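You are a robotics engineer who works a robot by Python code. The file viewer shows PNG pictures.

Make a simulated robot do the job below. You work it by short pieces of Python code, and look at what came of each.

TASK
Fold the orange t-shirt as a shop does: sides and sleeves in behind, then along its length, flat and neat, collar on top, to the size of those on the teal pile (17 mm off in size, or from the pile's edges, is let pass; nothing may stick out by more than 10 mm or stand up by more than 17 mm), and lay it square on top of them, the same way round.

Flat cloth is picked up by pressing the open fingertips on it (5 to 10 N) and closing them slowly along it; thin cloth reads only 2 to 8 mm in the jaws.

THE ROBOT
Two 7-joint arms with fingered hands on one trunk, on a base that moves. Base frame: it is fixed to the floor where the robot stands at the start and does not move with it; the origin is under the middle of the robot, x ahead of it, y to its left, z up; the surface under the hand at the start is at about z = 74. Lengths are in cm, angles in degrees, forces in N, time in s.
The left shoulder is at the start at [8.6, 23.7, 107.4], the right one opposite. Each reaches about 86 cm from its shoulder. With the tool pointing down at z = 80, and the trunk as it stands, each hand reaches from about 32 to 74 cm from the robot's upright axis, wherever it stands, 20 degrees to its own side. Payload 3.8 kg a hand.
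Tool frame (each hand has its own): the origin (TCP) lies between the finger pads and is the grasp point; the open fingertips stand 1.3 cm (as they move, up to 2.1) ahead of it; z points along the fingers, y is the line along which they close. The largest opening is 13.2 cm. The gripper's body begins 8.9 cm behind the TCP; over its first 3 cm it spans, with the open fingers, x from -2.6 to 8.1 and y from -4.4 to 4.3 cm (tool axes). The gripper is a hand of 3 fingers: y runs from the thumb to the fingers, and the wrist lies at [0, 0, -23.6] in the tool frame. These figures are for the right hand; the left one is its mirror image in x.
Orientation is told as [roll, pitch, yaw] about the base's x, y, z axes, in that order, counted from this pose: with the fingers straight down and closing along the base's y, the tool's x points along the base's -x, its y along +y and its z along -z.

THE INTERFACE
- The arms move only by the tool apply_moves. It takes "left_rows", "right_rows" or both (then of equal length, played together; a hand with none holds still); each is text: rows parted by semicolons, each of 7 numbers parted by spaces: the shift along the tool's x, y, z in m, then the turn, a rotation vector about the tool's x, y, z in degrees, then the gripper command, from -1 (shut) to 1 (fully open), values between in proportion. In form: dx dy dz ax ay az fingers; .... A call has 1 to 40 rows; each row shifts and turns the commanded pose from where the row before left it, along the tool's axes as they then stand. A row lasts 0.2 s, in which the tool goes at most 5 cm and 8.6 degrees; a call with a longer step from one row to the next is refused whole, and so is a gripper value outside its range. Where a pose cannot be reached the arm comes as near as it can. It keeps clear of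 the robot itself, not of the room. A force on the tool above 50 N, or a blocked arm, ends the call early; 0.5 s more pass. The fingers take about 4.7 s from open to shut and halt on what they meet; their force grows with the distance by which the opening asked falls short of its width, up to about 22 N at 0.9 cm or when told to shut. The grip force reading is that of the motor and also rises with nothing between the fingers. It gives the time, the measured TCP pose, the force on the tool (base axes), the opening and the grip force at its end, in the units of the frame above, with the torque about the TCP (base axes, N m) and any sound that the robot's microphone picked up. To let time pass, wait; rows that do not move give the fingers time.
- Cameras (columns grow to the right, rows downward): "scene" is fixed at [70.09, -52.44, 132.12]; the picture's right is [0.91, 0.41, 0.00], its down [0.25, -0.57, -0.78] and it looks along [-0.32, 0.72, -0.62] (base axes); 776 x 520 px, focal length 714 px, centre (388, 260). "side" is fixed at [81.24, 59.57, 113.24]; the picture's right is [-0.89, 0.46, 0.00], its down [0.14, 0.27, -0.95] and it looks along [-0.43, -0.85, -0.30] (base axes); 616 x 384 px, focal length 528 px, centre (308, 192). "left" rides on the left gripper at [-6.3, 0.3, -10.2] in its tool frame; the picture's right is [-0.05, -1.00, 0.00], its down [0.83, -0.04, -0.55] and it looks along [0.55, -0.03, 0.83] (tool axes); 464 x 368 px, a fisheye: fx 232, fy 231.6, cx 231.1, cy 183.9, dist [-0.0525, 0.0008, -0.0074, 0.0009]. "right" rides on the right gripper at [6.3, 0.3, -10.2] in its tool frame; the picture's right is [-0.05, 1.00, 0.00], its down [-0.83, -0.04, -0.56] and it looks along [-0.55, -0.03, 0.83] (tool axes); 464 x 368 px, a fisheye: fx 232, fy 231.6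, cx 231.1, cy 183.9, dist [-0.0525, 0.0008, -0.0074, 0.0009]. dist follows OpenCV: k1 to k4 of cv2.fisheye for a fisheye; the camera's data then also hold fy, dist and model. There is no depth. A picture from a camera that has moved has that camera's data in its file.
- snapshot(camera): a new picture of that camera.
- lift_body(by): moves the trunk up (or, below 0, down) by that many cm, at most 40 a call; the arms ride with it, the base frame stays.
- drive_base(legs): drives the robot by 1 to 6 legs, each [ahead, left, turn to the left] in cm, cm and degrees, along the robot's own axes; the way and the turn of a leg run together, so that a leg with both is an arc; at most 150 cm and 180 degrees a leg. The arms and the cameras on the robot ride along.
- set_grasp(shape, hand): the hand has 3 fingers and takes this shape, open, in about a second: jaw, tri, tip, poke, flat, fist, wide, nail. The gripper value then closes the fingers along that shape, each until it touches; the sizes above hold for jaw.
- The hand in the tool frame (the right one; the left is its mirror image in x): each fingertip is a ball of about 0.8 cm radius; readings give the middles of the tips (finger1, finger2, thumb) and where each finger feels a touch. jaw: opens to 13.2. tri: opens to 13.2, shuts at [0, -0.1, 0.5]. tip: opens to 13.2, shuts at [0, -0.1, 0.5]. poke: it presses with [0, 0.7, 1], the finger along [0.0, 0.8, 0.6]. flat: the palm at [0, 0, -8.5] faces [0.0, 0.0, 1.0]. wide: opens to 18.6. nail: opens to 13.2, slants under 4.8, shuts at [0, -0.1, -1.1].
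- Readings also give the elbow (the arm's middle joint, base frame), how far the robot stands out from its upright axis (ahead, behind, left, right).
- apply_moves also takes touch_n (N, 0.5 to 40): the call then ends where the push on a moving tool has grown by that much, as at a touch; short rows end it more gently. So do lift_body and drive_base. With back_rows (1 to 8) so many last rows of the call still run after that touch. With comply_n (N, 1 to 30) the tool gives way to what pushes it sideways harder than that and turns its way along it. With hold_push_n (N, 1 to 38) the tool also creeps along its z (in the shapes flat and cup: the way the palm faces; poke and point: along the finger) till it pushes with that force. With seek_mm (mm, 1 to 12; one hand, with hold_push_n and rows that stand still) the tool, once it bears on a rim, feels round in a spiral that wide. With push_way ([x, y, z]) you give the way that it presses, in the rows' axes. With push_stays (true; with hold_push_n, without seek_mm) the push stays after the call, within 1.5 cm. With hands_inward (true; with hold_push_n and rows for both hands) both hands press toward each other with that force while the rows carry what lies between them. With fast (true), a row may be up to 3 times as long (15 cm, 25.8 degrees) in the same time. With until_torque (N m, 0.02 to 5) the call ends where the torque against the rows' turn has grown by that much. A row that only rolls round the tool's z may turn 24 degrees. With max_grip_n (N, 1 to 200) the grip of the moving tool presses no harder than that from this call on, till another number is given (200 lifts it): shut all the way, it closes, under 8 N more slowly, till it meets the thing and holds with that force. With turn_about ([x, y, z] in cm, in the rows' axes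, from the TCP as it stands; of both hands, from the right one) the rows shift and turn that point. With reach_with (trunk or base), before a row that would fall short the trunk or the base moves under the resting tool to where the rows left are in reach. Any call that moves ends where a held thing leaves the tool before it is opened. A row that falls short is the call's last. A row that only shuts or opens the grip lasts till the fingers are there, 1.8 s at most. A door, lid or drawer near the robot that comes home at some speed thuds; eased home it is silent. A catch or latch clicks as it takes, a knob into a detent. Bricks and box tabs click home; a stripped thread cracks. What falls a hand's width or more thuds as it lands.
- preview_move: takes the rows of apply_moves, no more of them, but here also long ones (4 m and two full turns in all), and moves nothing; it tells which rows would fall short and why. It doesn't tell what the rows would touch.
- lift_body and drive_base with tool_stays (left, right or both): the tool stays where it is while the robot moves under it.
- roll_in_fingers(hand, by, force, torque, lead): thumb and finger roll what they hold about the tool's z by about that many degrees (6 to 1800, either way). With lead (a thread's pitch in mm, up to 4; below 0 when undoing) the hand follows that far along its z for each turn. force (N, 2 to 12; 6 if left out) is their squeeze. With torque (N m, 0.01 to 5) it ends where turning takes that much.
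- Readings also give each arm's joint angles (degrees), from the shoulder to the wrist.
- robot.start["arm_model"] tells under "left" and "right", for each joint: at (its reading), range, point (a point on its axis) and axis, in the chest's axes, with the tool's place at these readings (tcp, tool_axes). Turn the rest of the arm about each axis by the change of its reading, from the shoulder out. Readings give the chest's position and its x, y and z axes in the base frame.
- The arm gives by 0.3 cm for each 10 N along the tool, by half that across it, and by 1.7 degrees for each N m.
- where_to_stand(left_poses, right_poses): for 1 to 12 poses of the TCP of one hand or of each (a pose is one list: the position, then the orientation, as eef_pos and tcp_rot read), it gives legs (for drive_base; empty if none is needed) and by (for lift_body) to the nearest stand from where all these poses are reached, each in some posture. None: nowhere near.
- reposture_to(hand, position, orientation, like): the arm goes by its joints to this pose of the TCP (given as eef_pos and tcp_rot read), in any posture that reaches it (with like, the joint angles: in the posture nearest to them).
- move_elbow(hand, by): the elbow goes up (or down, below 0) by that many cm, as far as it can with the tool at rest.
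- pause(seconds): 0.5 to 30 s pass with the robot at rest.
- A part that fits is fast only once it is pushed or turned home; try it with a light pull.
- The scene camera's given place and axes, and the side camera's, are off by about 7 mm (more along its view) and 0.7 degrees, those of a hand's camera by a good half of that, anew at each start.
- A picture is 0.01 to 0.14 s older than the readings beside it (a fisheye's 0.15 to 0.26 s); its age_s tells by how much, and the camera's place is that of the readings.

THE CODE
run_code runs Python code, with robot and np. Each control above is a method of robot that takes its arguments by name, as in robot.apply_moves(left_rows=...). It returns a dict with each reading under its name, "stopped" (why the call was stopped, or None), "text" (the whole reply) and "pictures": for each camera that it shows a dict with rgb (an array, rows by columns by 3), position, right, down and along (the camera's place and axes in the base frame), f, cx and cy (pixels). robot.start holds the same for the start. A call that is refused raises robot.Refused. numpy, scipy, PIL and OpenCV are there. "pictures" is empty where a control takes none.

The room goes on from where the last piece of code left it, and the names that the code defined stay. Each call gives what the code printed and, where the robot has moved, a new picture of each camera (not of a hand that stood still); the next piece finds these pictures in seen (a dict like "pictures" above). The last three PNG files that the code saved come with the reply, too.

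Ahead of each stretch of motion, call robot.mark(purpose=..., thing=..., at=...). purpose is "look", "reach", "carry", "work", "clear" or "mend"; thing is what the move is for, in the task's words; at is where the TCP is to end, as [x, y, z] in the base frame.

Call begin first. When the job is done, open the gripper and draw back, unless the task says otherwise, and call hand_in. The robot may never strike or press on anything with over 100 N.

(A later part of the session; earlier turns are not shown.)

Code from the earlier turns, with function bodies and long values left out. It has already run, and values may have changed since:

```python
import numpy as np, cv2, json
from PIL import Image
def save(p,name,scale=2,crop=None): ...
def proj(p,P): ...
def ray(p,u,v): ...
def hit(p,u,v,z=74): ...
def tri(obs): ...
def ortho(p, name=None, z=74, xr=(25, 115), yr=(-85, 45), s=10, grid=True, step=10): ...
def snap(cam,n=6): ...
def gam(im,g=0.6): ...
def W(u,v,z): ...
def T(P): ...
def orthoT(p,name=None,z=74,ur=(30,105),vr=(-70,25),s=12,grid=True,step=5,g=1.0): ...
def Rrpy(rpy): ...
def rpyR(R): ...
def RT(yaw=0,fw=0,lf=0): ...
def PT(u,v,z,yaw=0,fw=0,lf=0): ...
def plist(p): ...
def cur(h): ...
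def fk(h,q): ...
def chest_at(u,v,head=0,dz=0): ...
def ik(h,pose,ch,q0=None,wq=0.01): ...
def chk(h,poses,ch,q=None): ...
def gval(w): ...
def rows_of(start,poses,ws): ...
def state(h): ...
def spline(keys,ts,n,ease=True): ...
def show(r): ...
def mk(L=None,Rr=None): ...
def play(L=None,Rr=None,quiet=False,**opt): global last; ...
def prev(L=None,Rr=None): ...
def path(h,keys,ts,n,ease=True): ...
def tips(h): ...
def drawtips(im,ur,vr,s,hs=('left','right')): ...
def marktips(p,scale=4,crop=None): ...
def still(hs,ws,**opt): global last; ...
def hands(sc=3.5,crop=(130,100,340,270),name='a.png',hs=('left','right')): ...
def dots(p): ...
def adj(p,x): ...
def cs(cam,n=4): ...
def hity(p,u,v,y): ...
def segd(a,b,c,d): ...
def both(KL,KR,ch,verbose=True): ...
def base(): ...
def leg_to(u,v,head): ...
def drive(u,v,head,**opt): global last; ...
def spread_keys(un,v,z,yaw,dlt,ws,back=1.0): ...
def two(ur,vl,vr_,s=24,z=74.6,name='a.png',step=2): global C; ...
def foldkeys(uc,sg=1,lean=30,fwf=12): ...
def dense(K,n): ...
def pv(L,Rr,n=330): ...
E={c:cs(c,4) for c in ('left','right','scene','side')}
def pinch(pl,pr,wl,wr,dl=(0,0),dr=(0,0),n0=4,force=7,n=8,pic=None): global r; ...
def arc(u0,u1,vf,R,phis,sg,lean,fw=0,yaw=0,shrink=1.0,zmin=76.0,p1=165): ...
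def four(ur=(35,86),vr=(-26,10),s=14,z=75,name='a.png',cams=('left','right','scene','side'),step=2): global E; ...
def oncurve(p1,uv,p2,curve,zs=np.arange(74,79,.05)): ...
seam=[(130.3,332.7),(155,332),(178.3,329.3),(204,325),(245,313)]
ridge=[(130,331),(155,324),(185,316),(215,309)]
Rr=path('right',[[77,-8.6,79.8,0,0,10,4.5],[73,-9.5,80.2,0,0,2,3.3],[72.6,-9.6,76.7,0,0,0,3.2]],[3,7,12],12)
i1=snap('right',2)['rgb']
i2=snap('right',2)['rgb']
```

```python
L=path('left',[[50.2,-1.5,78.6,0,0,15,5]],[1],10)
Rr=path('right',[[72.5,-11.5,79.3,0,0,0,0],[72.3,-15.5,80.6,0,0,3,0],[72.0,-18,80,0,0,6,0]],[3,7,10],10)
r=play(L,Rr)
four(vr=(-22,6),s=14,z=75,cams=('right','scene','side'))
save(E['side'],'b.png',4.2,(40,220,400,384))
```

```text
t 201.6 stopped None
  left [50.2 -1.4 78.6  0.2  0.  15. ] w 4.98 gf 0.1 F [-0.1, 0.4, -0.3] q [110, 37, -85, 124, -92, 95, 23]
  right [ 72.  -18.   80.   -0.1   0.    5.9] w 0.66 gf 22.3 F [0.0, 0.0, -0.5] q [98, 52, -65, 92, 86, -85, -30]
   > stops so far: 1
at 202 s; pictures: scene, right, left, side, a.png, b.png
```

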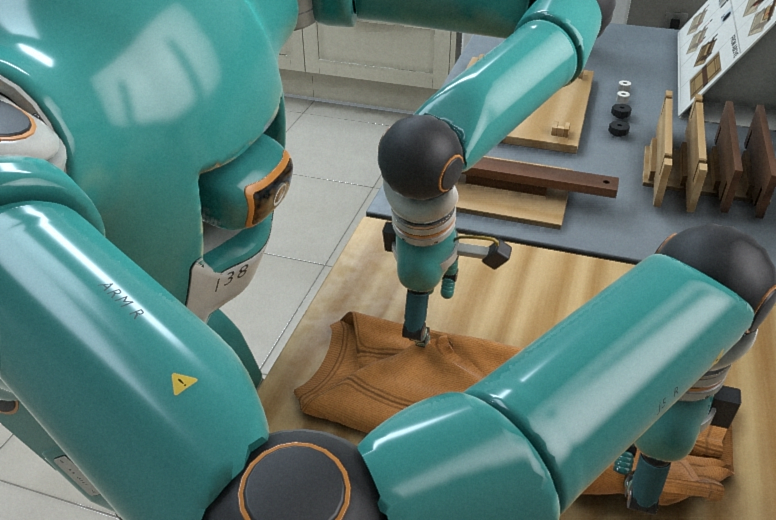

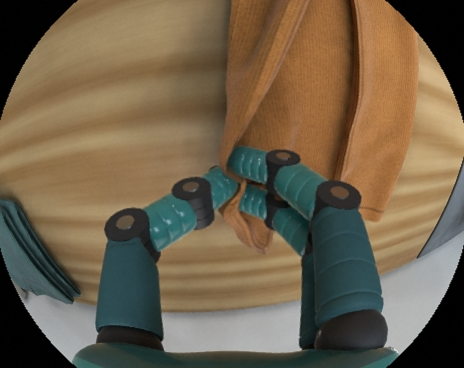

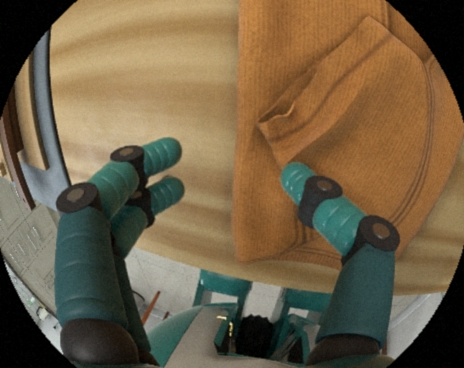

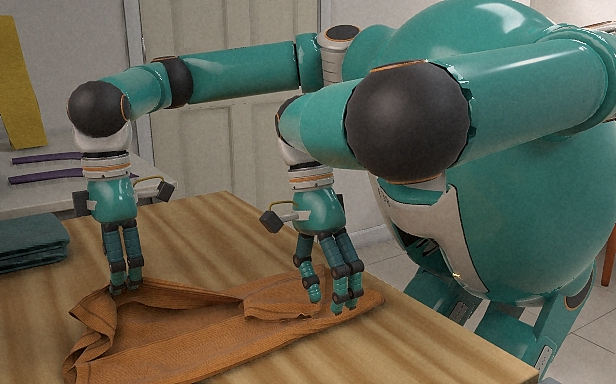

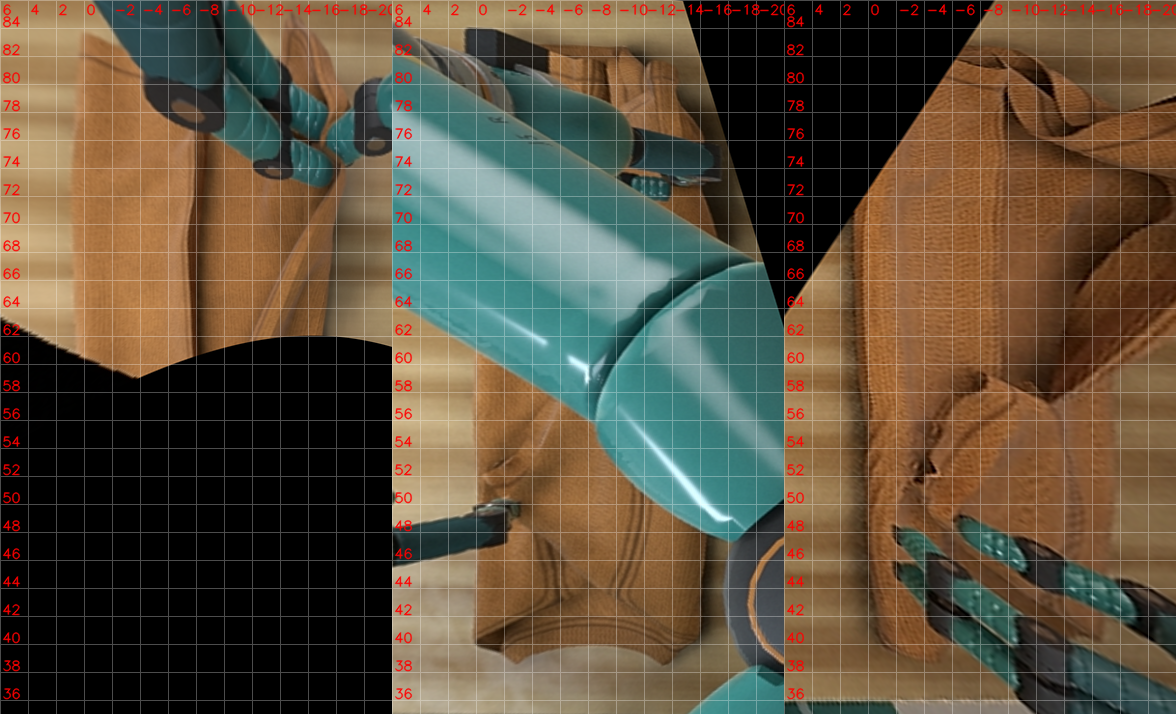

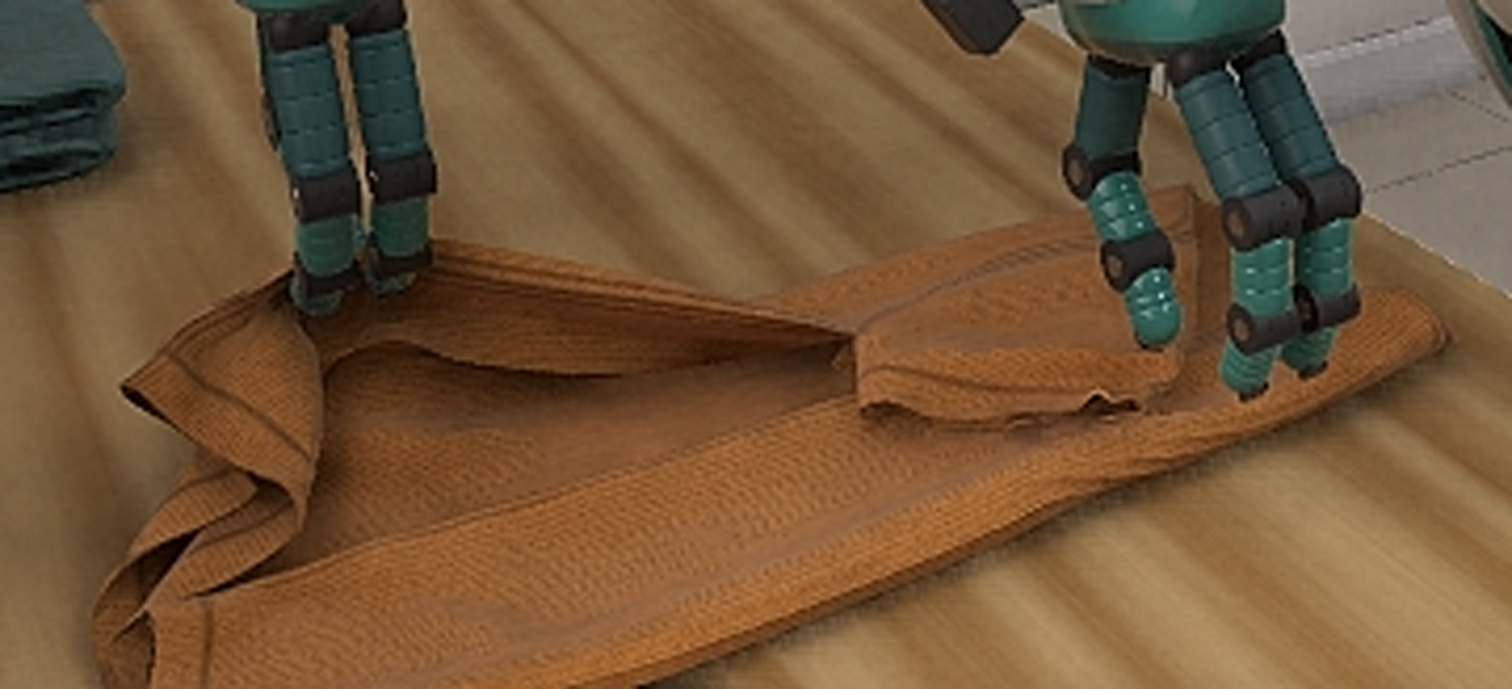

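```python
Rr=path('right',[[72.0,-20.6,80.2,-22,12,10,0]],[1],7)
t=pv(None,Rr)
r=play(None,Rr)
four(vr=(-26,6),s=14,z=75,cams=('right','scene','side'))
save(E['side'],'b.png',4.2,(30,220,390,384))
```

```text
every row is in reach
t 203.5 stopped None
  left [50.2 -1.4 78.6  0.2  0.  15. ] w 4.98 gf 0.2 F [-0.1, 0.1, -0.6] q [110, 37, -85, 124, -93, 95, 23]
  right [ 72.  -20.5  80.3 -21.7  11.7  10.1] w 0.63 gf 21.4 F [0.0, 0.1, -0.7] q [92, 62, -63, 106, 77, -75, -4]
   > stops so far: 1
at 204 s; pictures: scene, right, side, a.png, b.png
```

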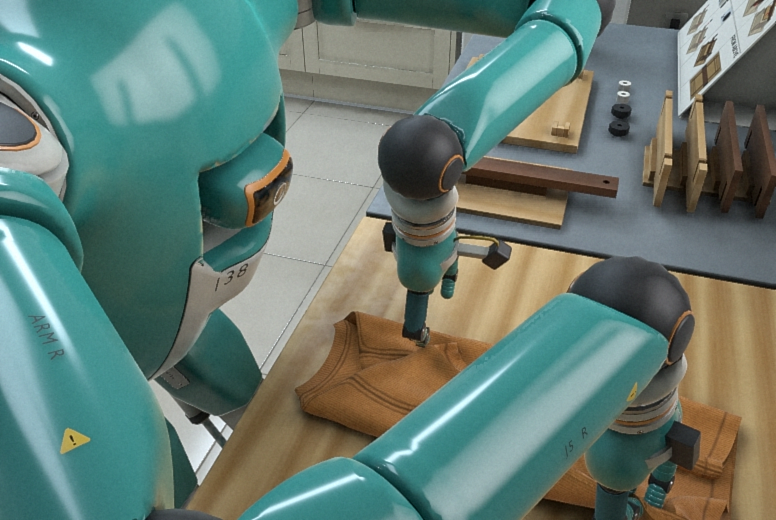

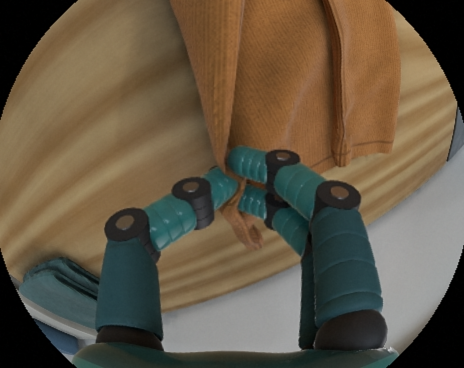

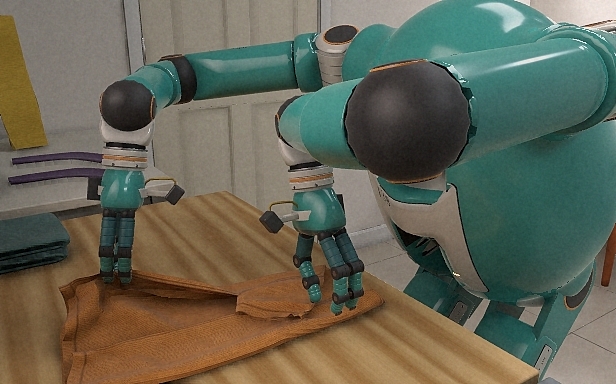

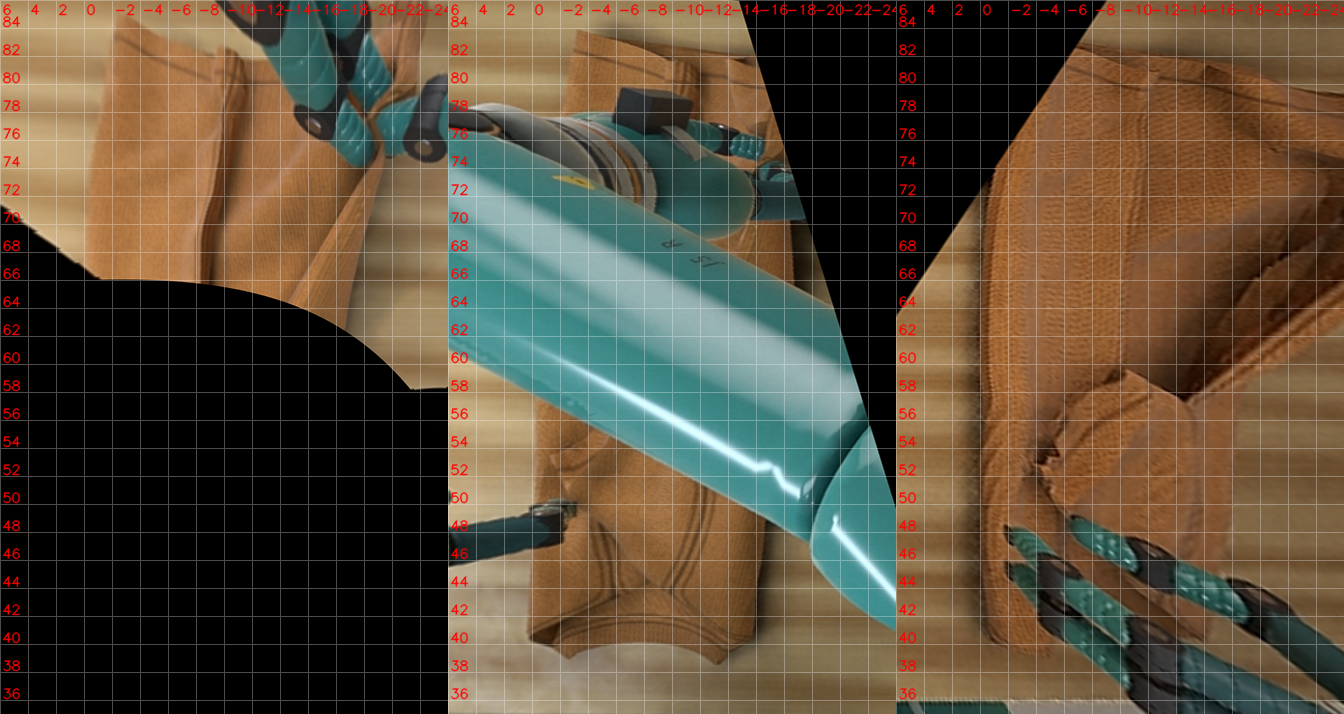

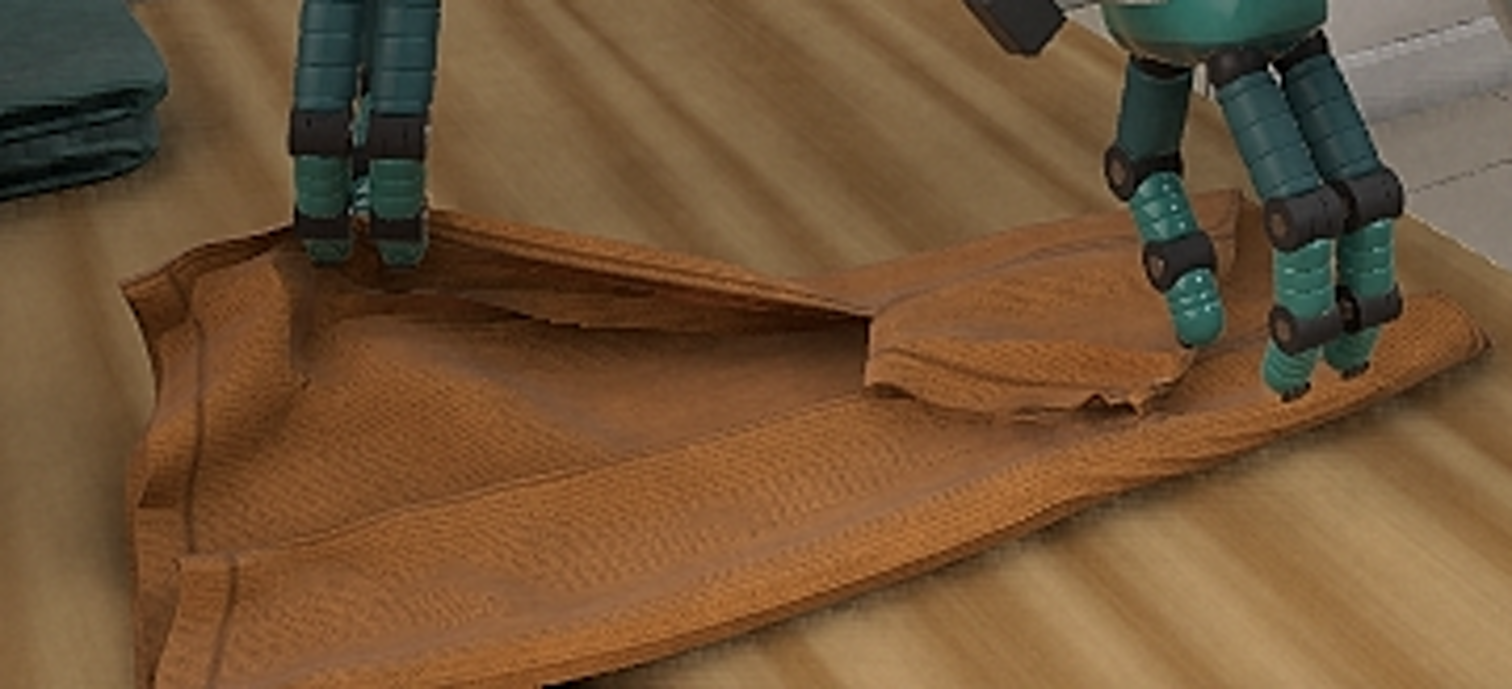

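```python
robot.mark(purpose='work',thing='right side of the orange t-shirt: fold in',at=[float(x) for x in W(73.2,-11.5,76.8)])
Rr=path('right',[[72.7,-17,80.6,-4,14,0,0],[73.3,-13.5,79.4,12,14,-14,0],[73.3,-11.6,77.4,14,10,-26,0]],[4,8,11.5],13)
t=pv(None,Rr)
r=play(None,Rr)
four(vr=(-22,6),s=14,z=75,cams=('right','scene','side'))
save(E['side'],'b.png',4.2,(30,220,390,384))
```

```text
every row is in reach
t 206.7 stopped None
  left [50.2 -1.4 78.6  0.2  0.  15. ] w 4.98 gf 0.0 F [-0.2, 0.1, 0.0] q [110, 37, -85, 124, -93, 95, 23]
  right [ 73.4 -11.6  77.4  14.   10.1 -26.1] w 0.63 gf 21.7 F [0.0, -1.1, -0.6] q [109, 24, -83, 74, 69, -102, -31]
   > stops so far: 1
at 207 s; pictures: scene, right, side, a.png, b.png
```

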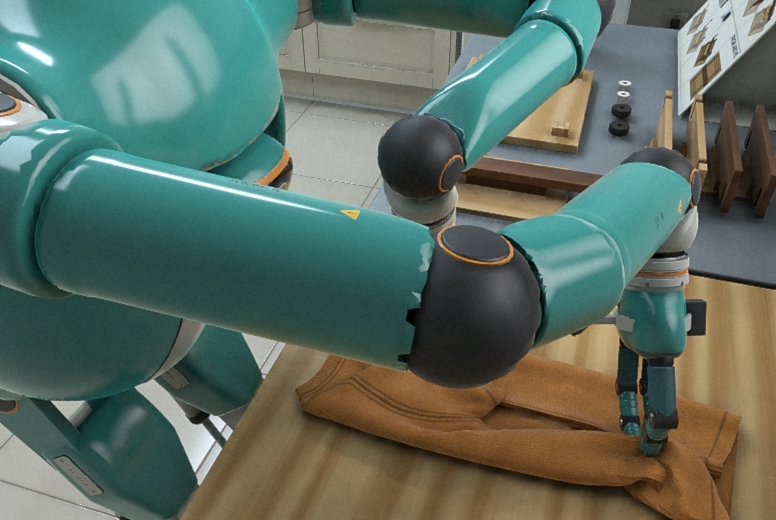

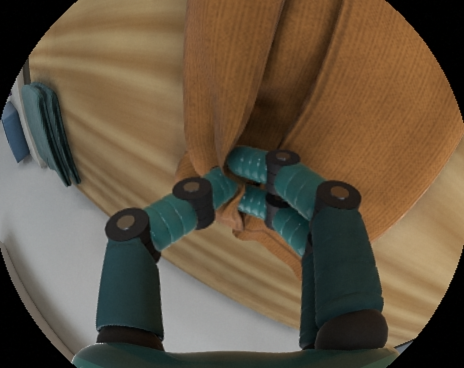

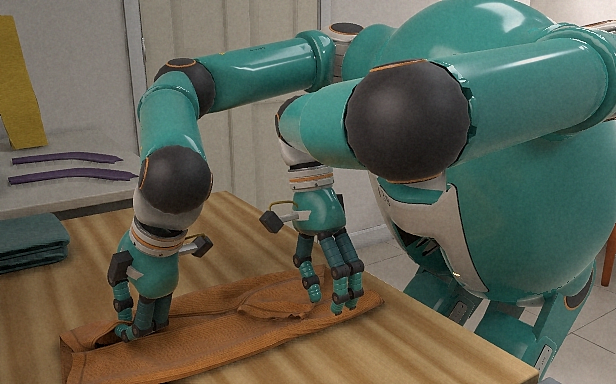

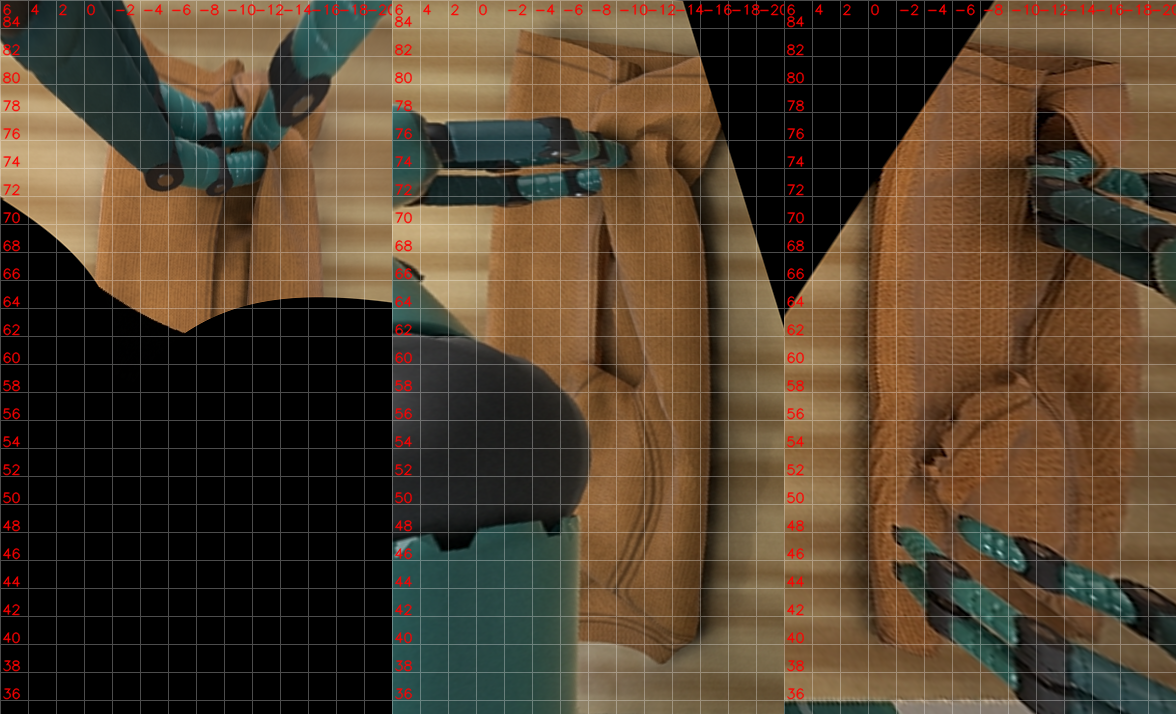

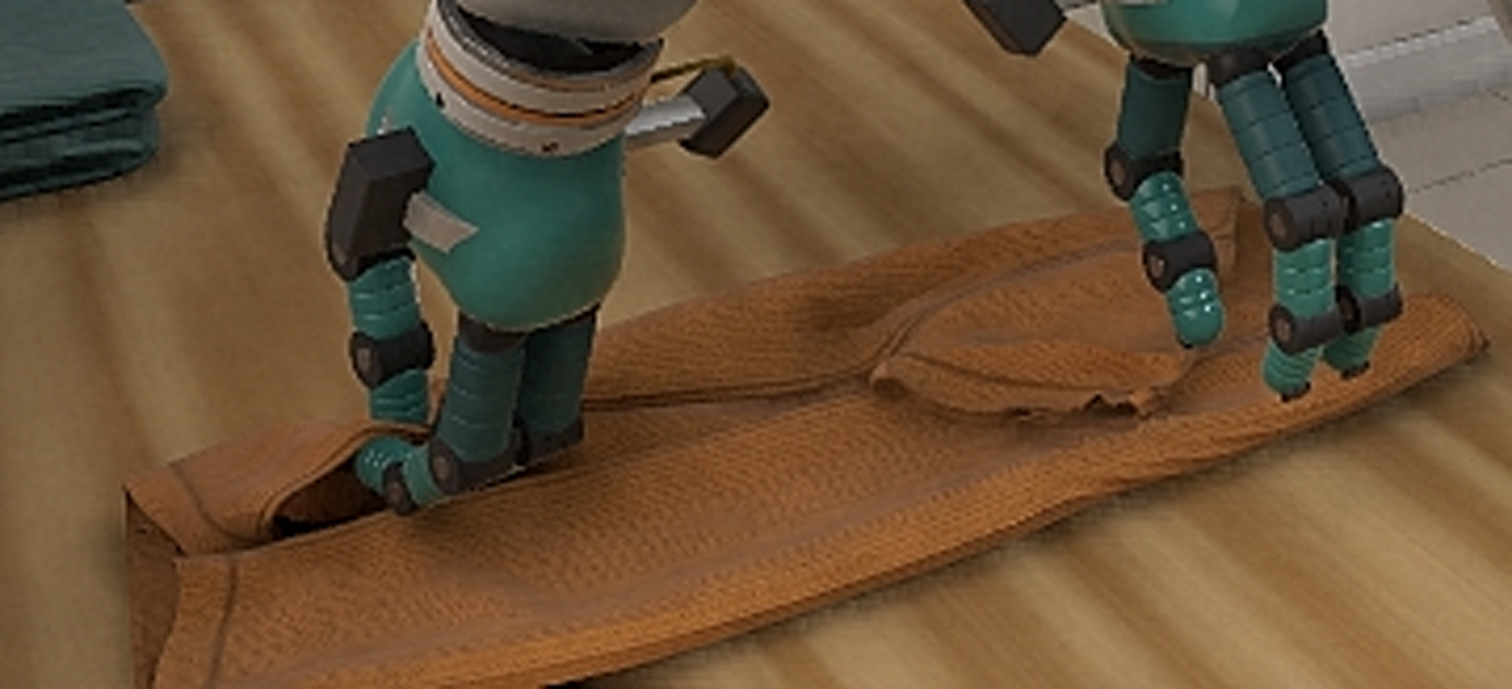

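```python
Rr=path('right',[[73.4,-12.9,77.3,6,6,-22,0],[73.4,-12.6,77.7,5,5,-16,2.4],[73.4,-11.2,80,3,3,-10,3],[72,-14,86,0,0,0,3]],[4,10,13,18],18,False)
L=path('left',[[50.2,-1.4,78.6,0,0,15,5],[51,0,81,0,0,10,4.5],[55,4,87,0,0,0,4]],[10,13,18],18,False)
t=pv(L,Rr)
if 'every row' in t:
    r=play(L,Rr)
    four(vr=(-22,6),s=14,z=75)
    save(E['side'],'b.png',4.2,(30,220,390,384))
```

```text
every row is in reach
t 210.8 stopped None
  left [55.   4.  87.  -0.4  0.3 -0.2] w 4.02 gf 0.1 F [-0.3, -0.2, -0.3] q [109, 63, -71, 132, -85, 88, 3]
  right [ 71.9 -14.1  85.9  -0.1   0.2  -0.2] w 2.88 gf 0.1 F [0.3, -0.4, -0.4] q [105, 44, -64, 88, 86, -97, -24]
   > stops so far: 1
at 211 s; pictures: scene, right, left, side, a.png, b.png
```

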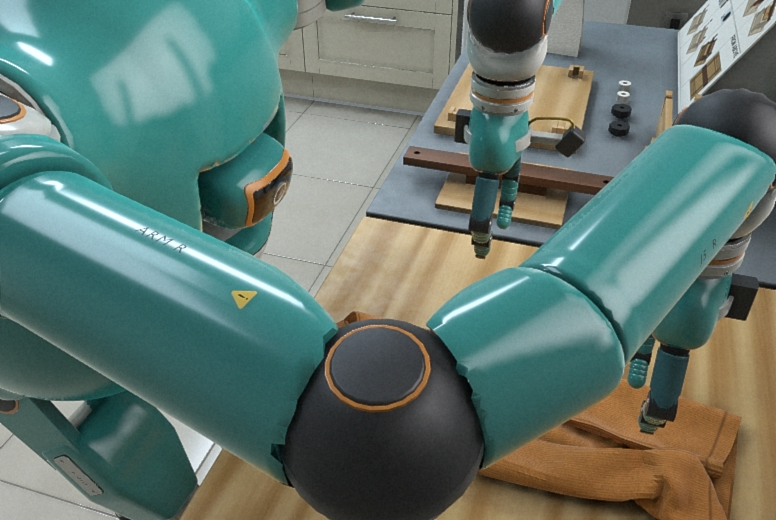

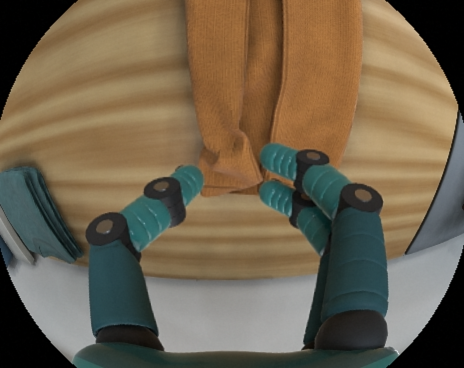

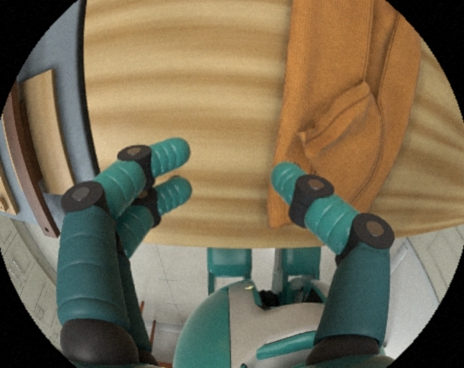

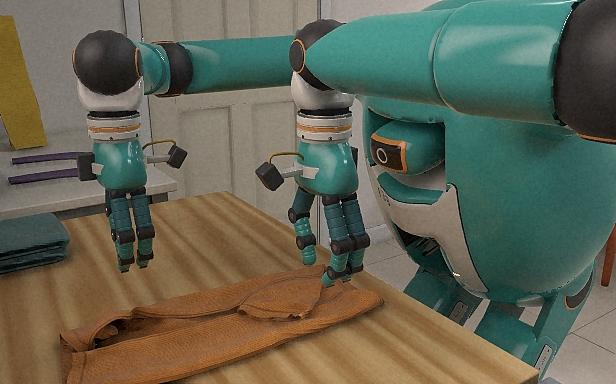

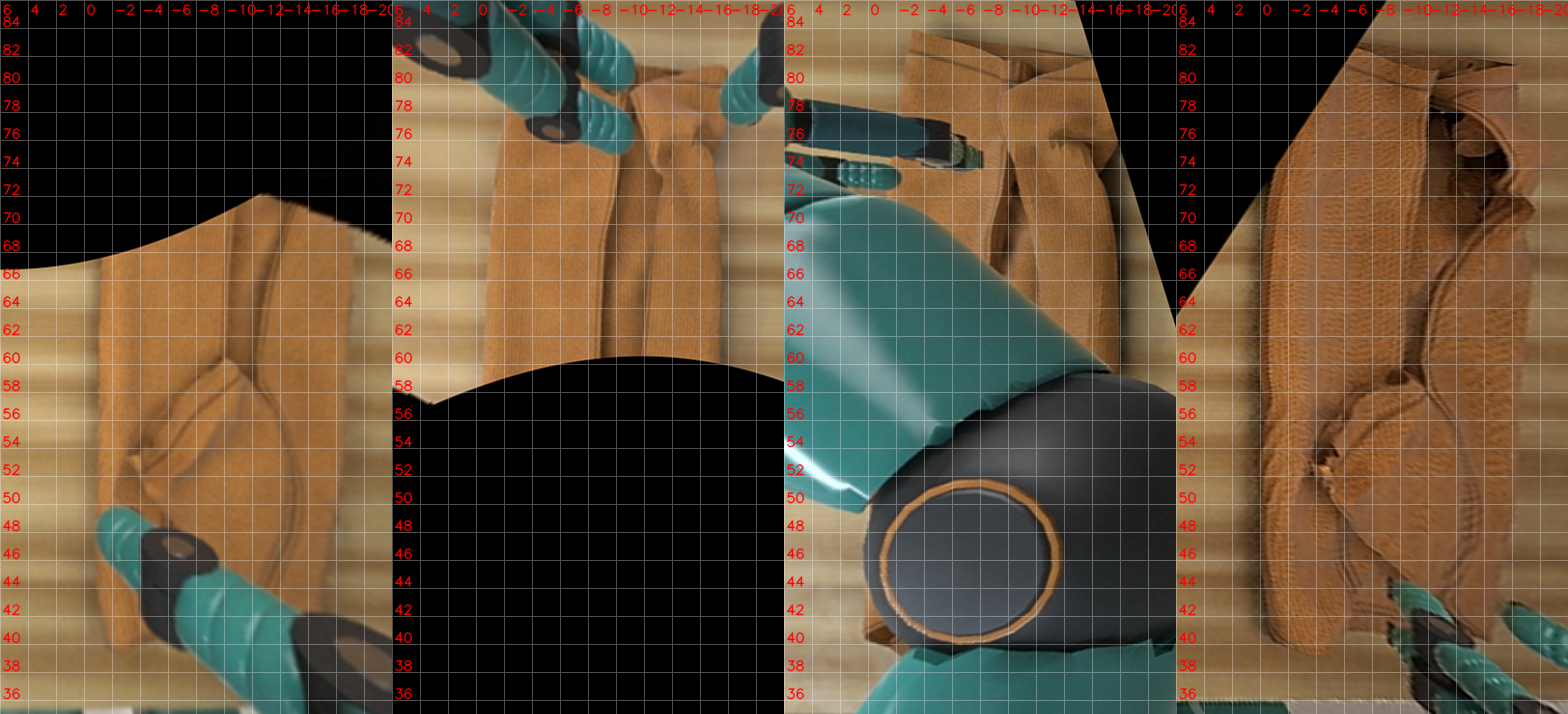

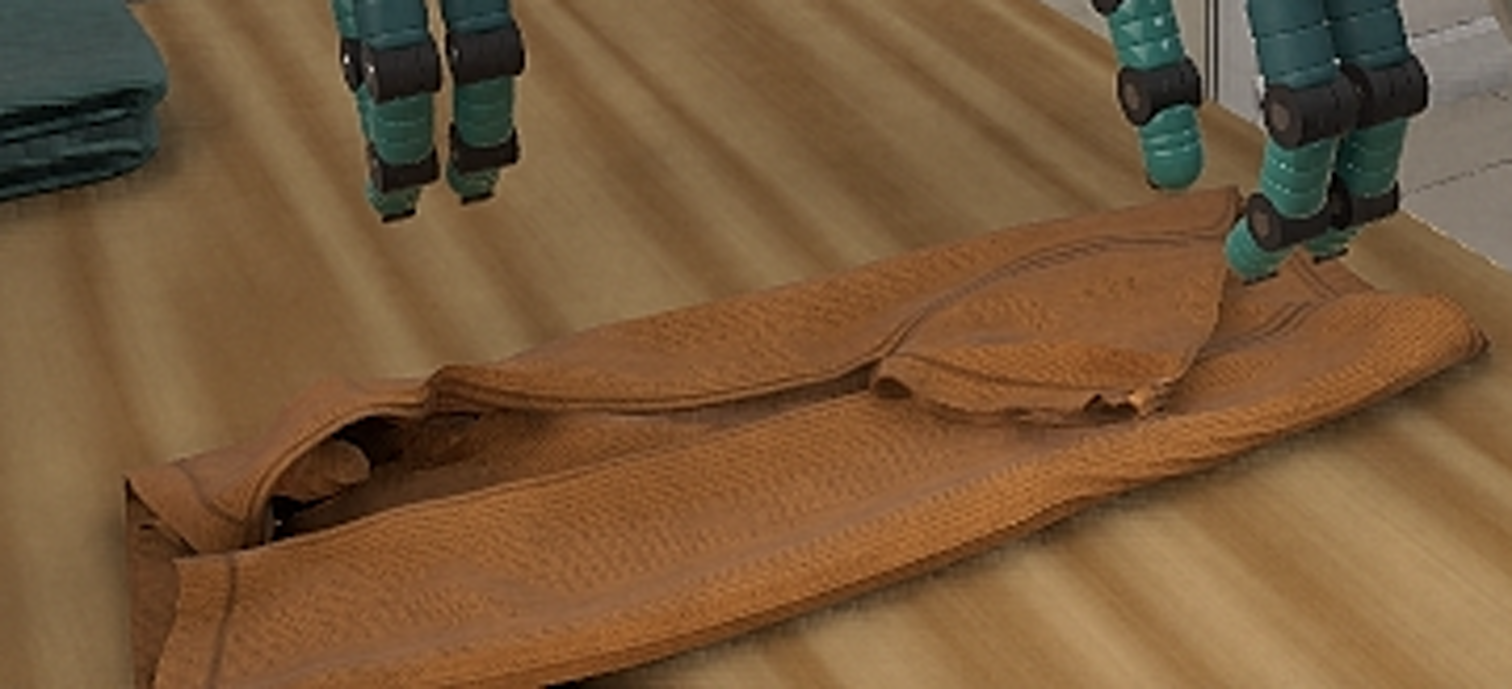

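```python
robot.mark(purpose='work',thing='far end of the orange t-shirt: straighten it',at=[float(x) for x in W(81.2,-12.6,75.7)])
Rr=path('right',[[78.5,-14.3,81,0,0,0,1.6],[79.0,-14.3,76.8,0,0,0,1.4]],[7,11],9)
r=play(None,Rr,quiet=True)
r=still(('right',),[1.4]*7,hold_push_n=7)
s=state('right'); k=s.copy(); k[0]+=2.3; k[1]+=1.7
r=play(None,path('right',[k],[1],8,False),hold_push_n=7)
four(vr=(-22,6),s=14,z=75,cams=('right','scene','side'))
save(E['side'],'b.png',4.2,(30,220,390,384))
```

```text
t 214.9 stopped None
  left [55.   4.  87.  -0.4  0.3 -0.1] w 4.02 gf 0.1 F [0.0, 0.3, -0.1] q [110, 63, -71, 132, -85, 88, 4]
  right [ 79.  -14.1  75.6   0.3  -0.2   0.7] w 1.41 gf 0.1 F [-0.7, 0.0, 7.6] q [101, 34, -68, 62, 80, -86, -41]
   > stops so far: 1
t 216.9 stopped None
  left [55.   3.9 87.  -0.4  0.4 -0.1] w 4.02 gf 0.1 F [0.0, 0.2, 0.1] q [110, 63, -71, 132, -85, 88, 4]
  right [ 81.3 -12.5  75.6   0.3  -0.4   0.7] w 1.38 gf 0.1 F [-1.9, -2.1, 7.9] q [104, 27, -68, 49, 80, -86, -47]
   > stops so far: 1
at 217 s; pictures: scene, right, side, a.png, b.png
```

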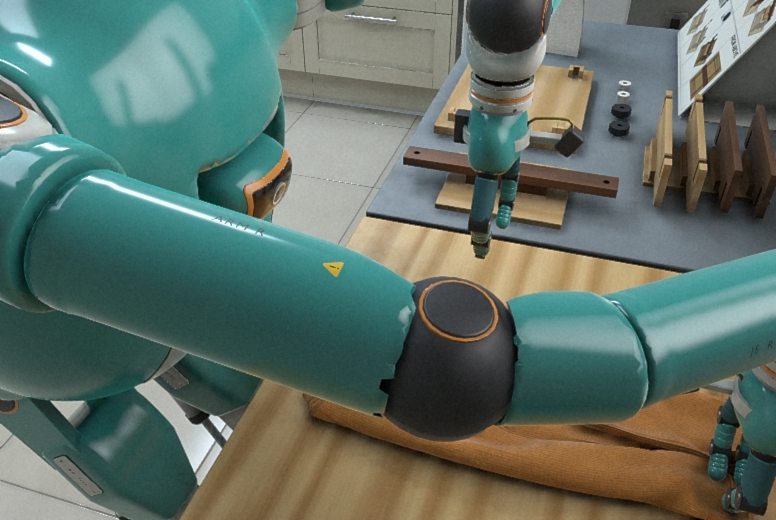

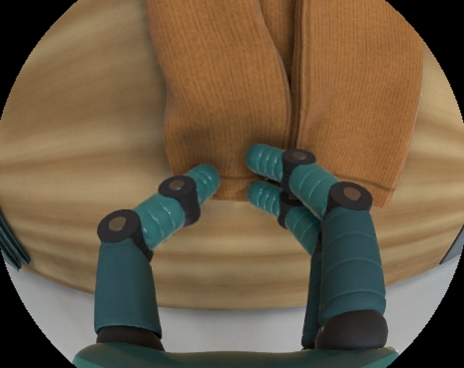

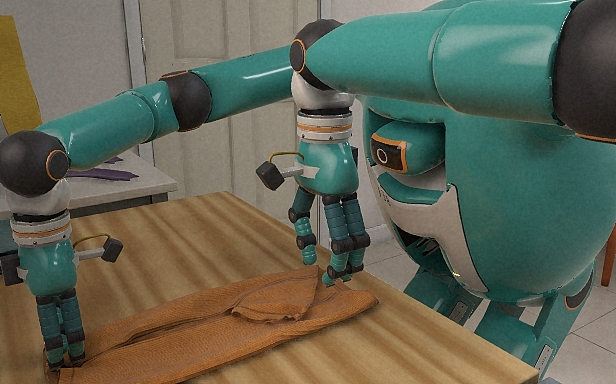

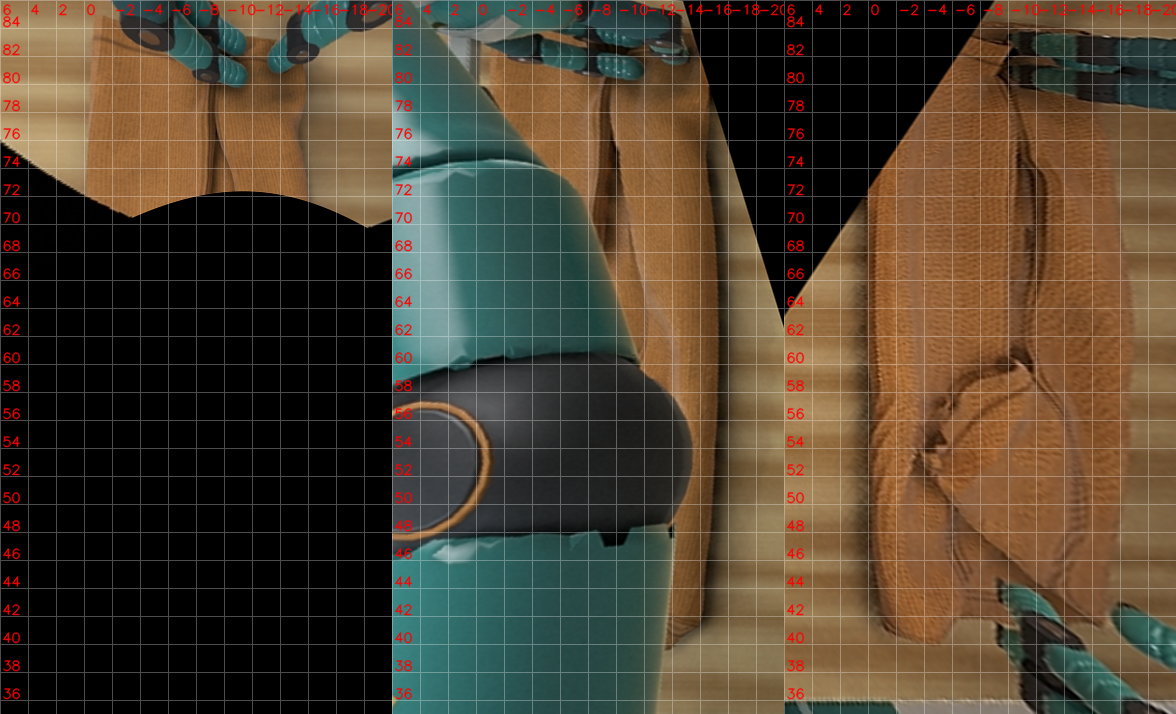

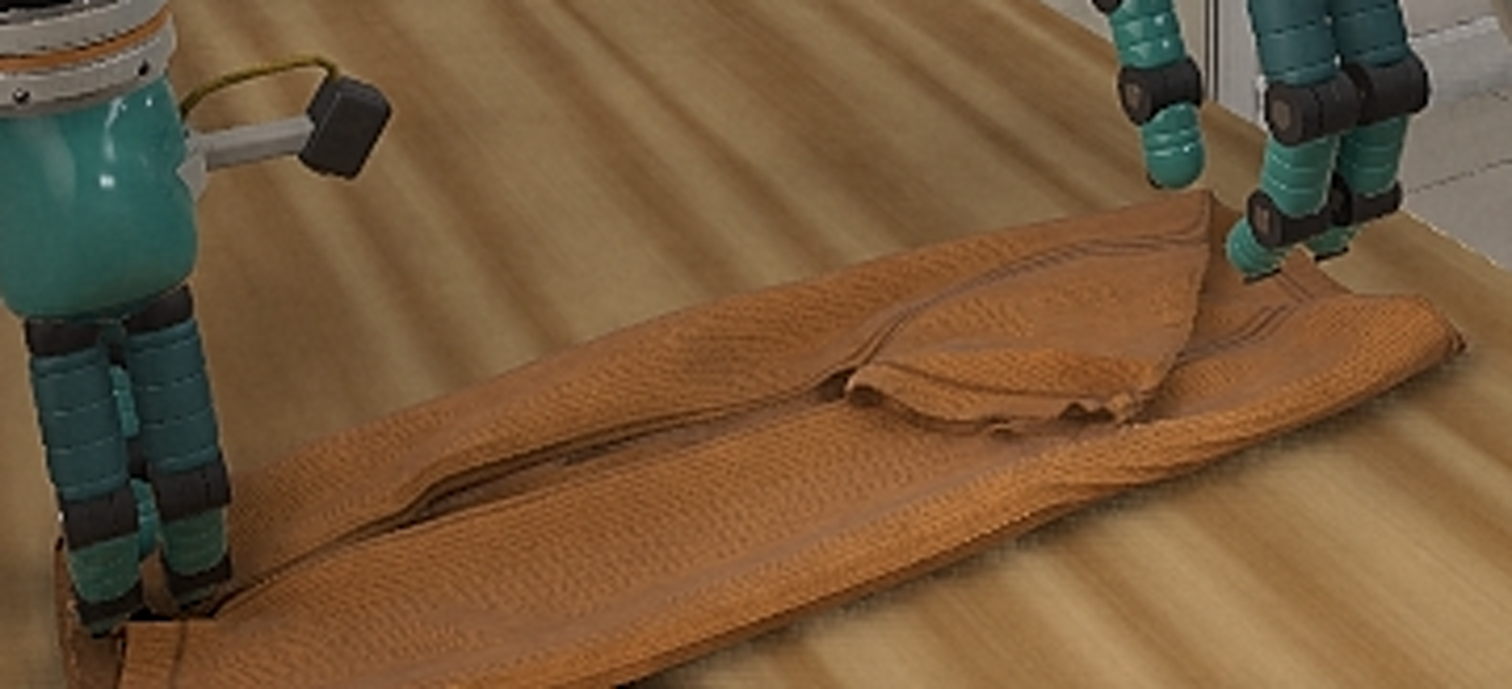

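```python
b=base(); print(b)
for ub in (8,10):
    du=b[0]-ub
    for sp in (12.6,13.4):
        vl,vr=-8.5+sp/2,-8.5-sp/2
        KL=[[62,vl+3,86,45,0,0,3],[43+du,vl,80,90,0,0,3],[43+du,vl,75.6,90,0,0,3],[48+du,vl,88,90,0,0,0],[62+du,vl,95,90,0,0,0],[76+du,vl,88,90,5,0,0],[82+du,vl,78.5,90,12,0,0]]
        KR=[[k[0],vr-(3 if i==0 else 0),k[2],-k[3],k[4],0,k[6]] for i,k in enumerate(KL)]
        print(ub,sp); pv(KL,KR,250)
```

```text
[17.86 -6.57 -0.7 ]
8 12.6
   left hand would fall short: row 7 (row 7: the arm is stretched; short by 3.5 cm and 2.0 degrees; the last pose is in reach with the trunk moved by -5.0 cm; with reach_with the robot looks for a place from which the rows are in reach)
right hand would fall short: row 7 (row 7: the arm is stretched; short by 2.1 cm and 1.0 degrees; the last pose is in reach with the trunk moved by -5.0 cm; with reach_with the robot looks for a place from which the rows are in reach)
8 13.4
   left hand would fall short: row 7 (row 7: the arm is stretched; short by 3.2 cm and 2.0 degrees; the last pose is in reach with the trunk moved by -5.0 cm; with reach_with the robot looks for a place from which the rows are in reach)
right hand would fall short: row 7 (row 7: the arm is stretched; short by 1.9 cm and 1.0 degrees; the last pose is in reach with the trunk moved by -5.0 cm; with reach_with the robot looks for a place from which the rows are in reach)
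10 12.6
   every row is in reach
10 13.4
   every row is in reach
at 217 s; pictures: scene, side
```

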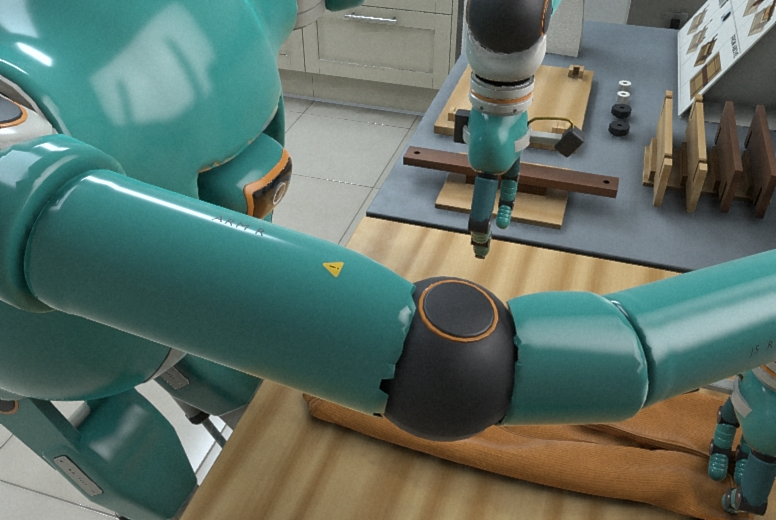

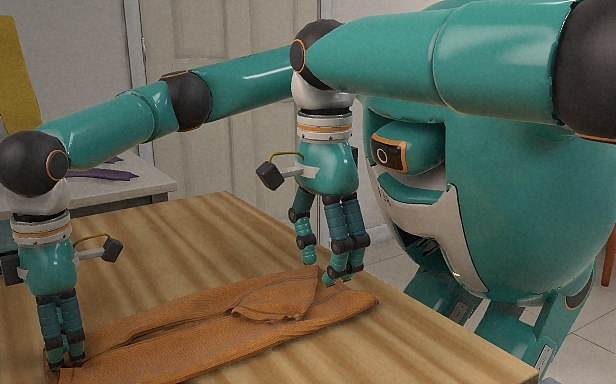

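```python
import inspect
print(state('left'),state('right'),base())
```

```text
[54.95  3.95 86.96 -0.4   0.4  -0.1   4.  ] [ 81.3  -12.54  75.58   0.3   -0.4    0.7    1.4 ] [17.86 -6.57 -0.7 ]
at 217 s; pictures: none, as the robot has not moved
```

```python
sc_=cs('scene',4); sd_=cs('side',4)
save(sc_,'a.png',1.6)
save(sd_,'b.png',2)
ims=[orthoT(sc_,ur=(32,102),vr=(-66,12),s=10,z=75,step=5),orthoT(sd_,ur=(32,102),vr=(-66,12),s=10,z=75,step=5)]
Image.fromarray(np.hstack(ims)).save('c.png')
```

```text
at 217 s; pictures: a.png, b.png, c.png
```

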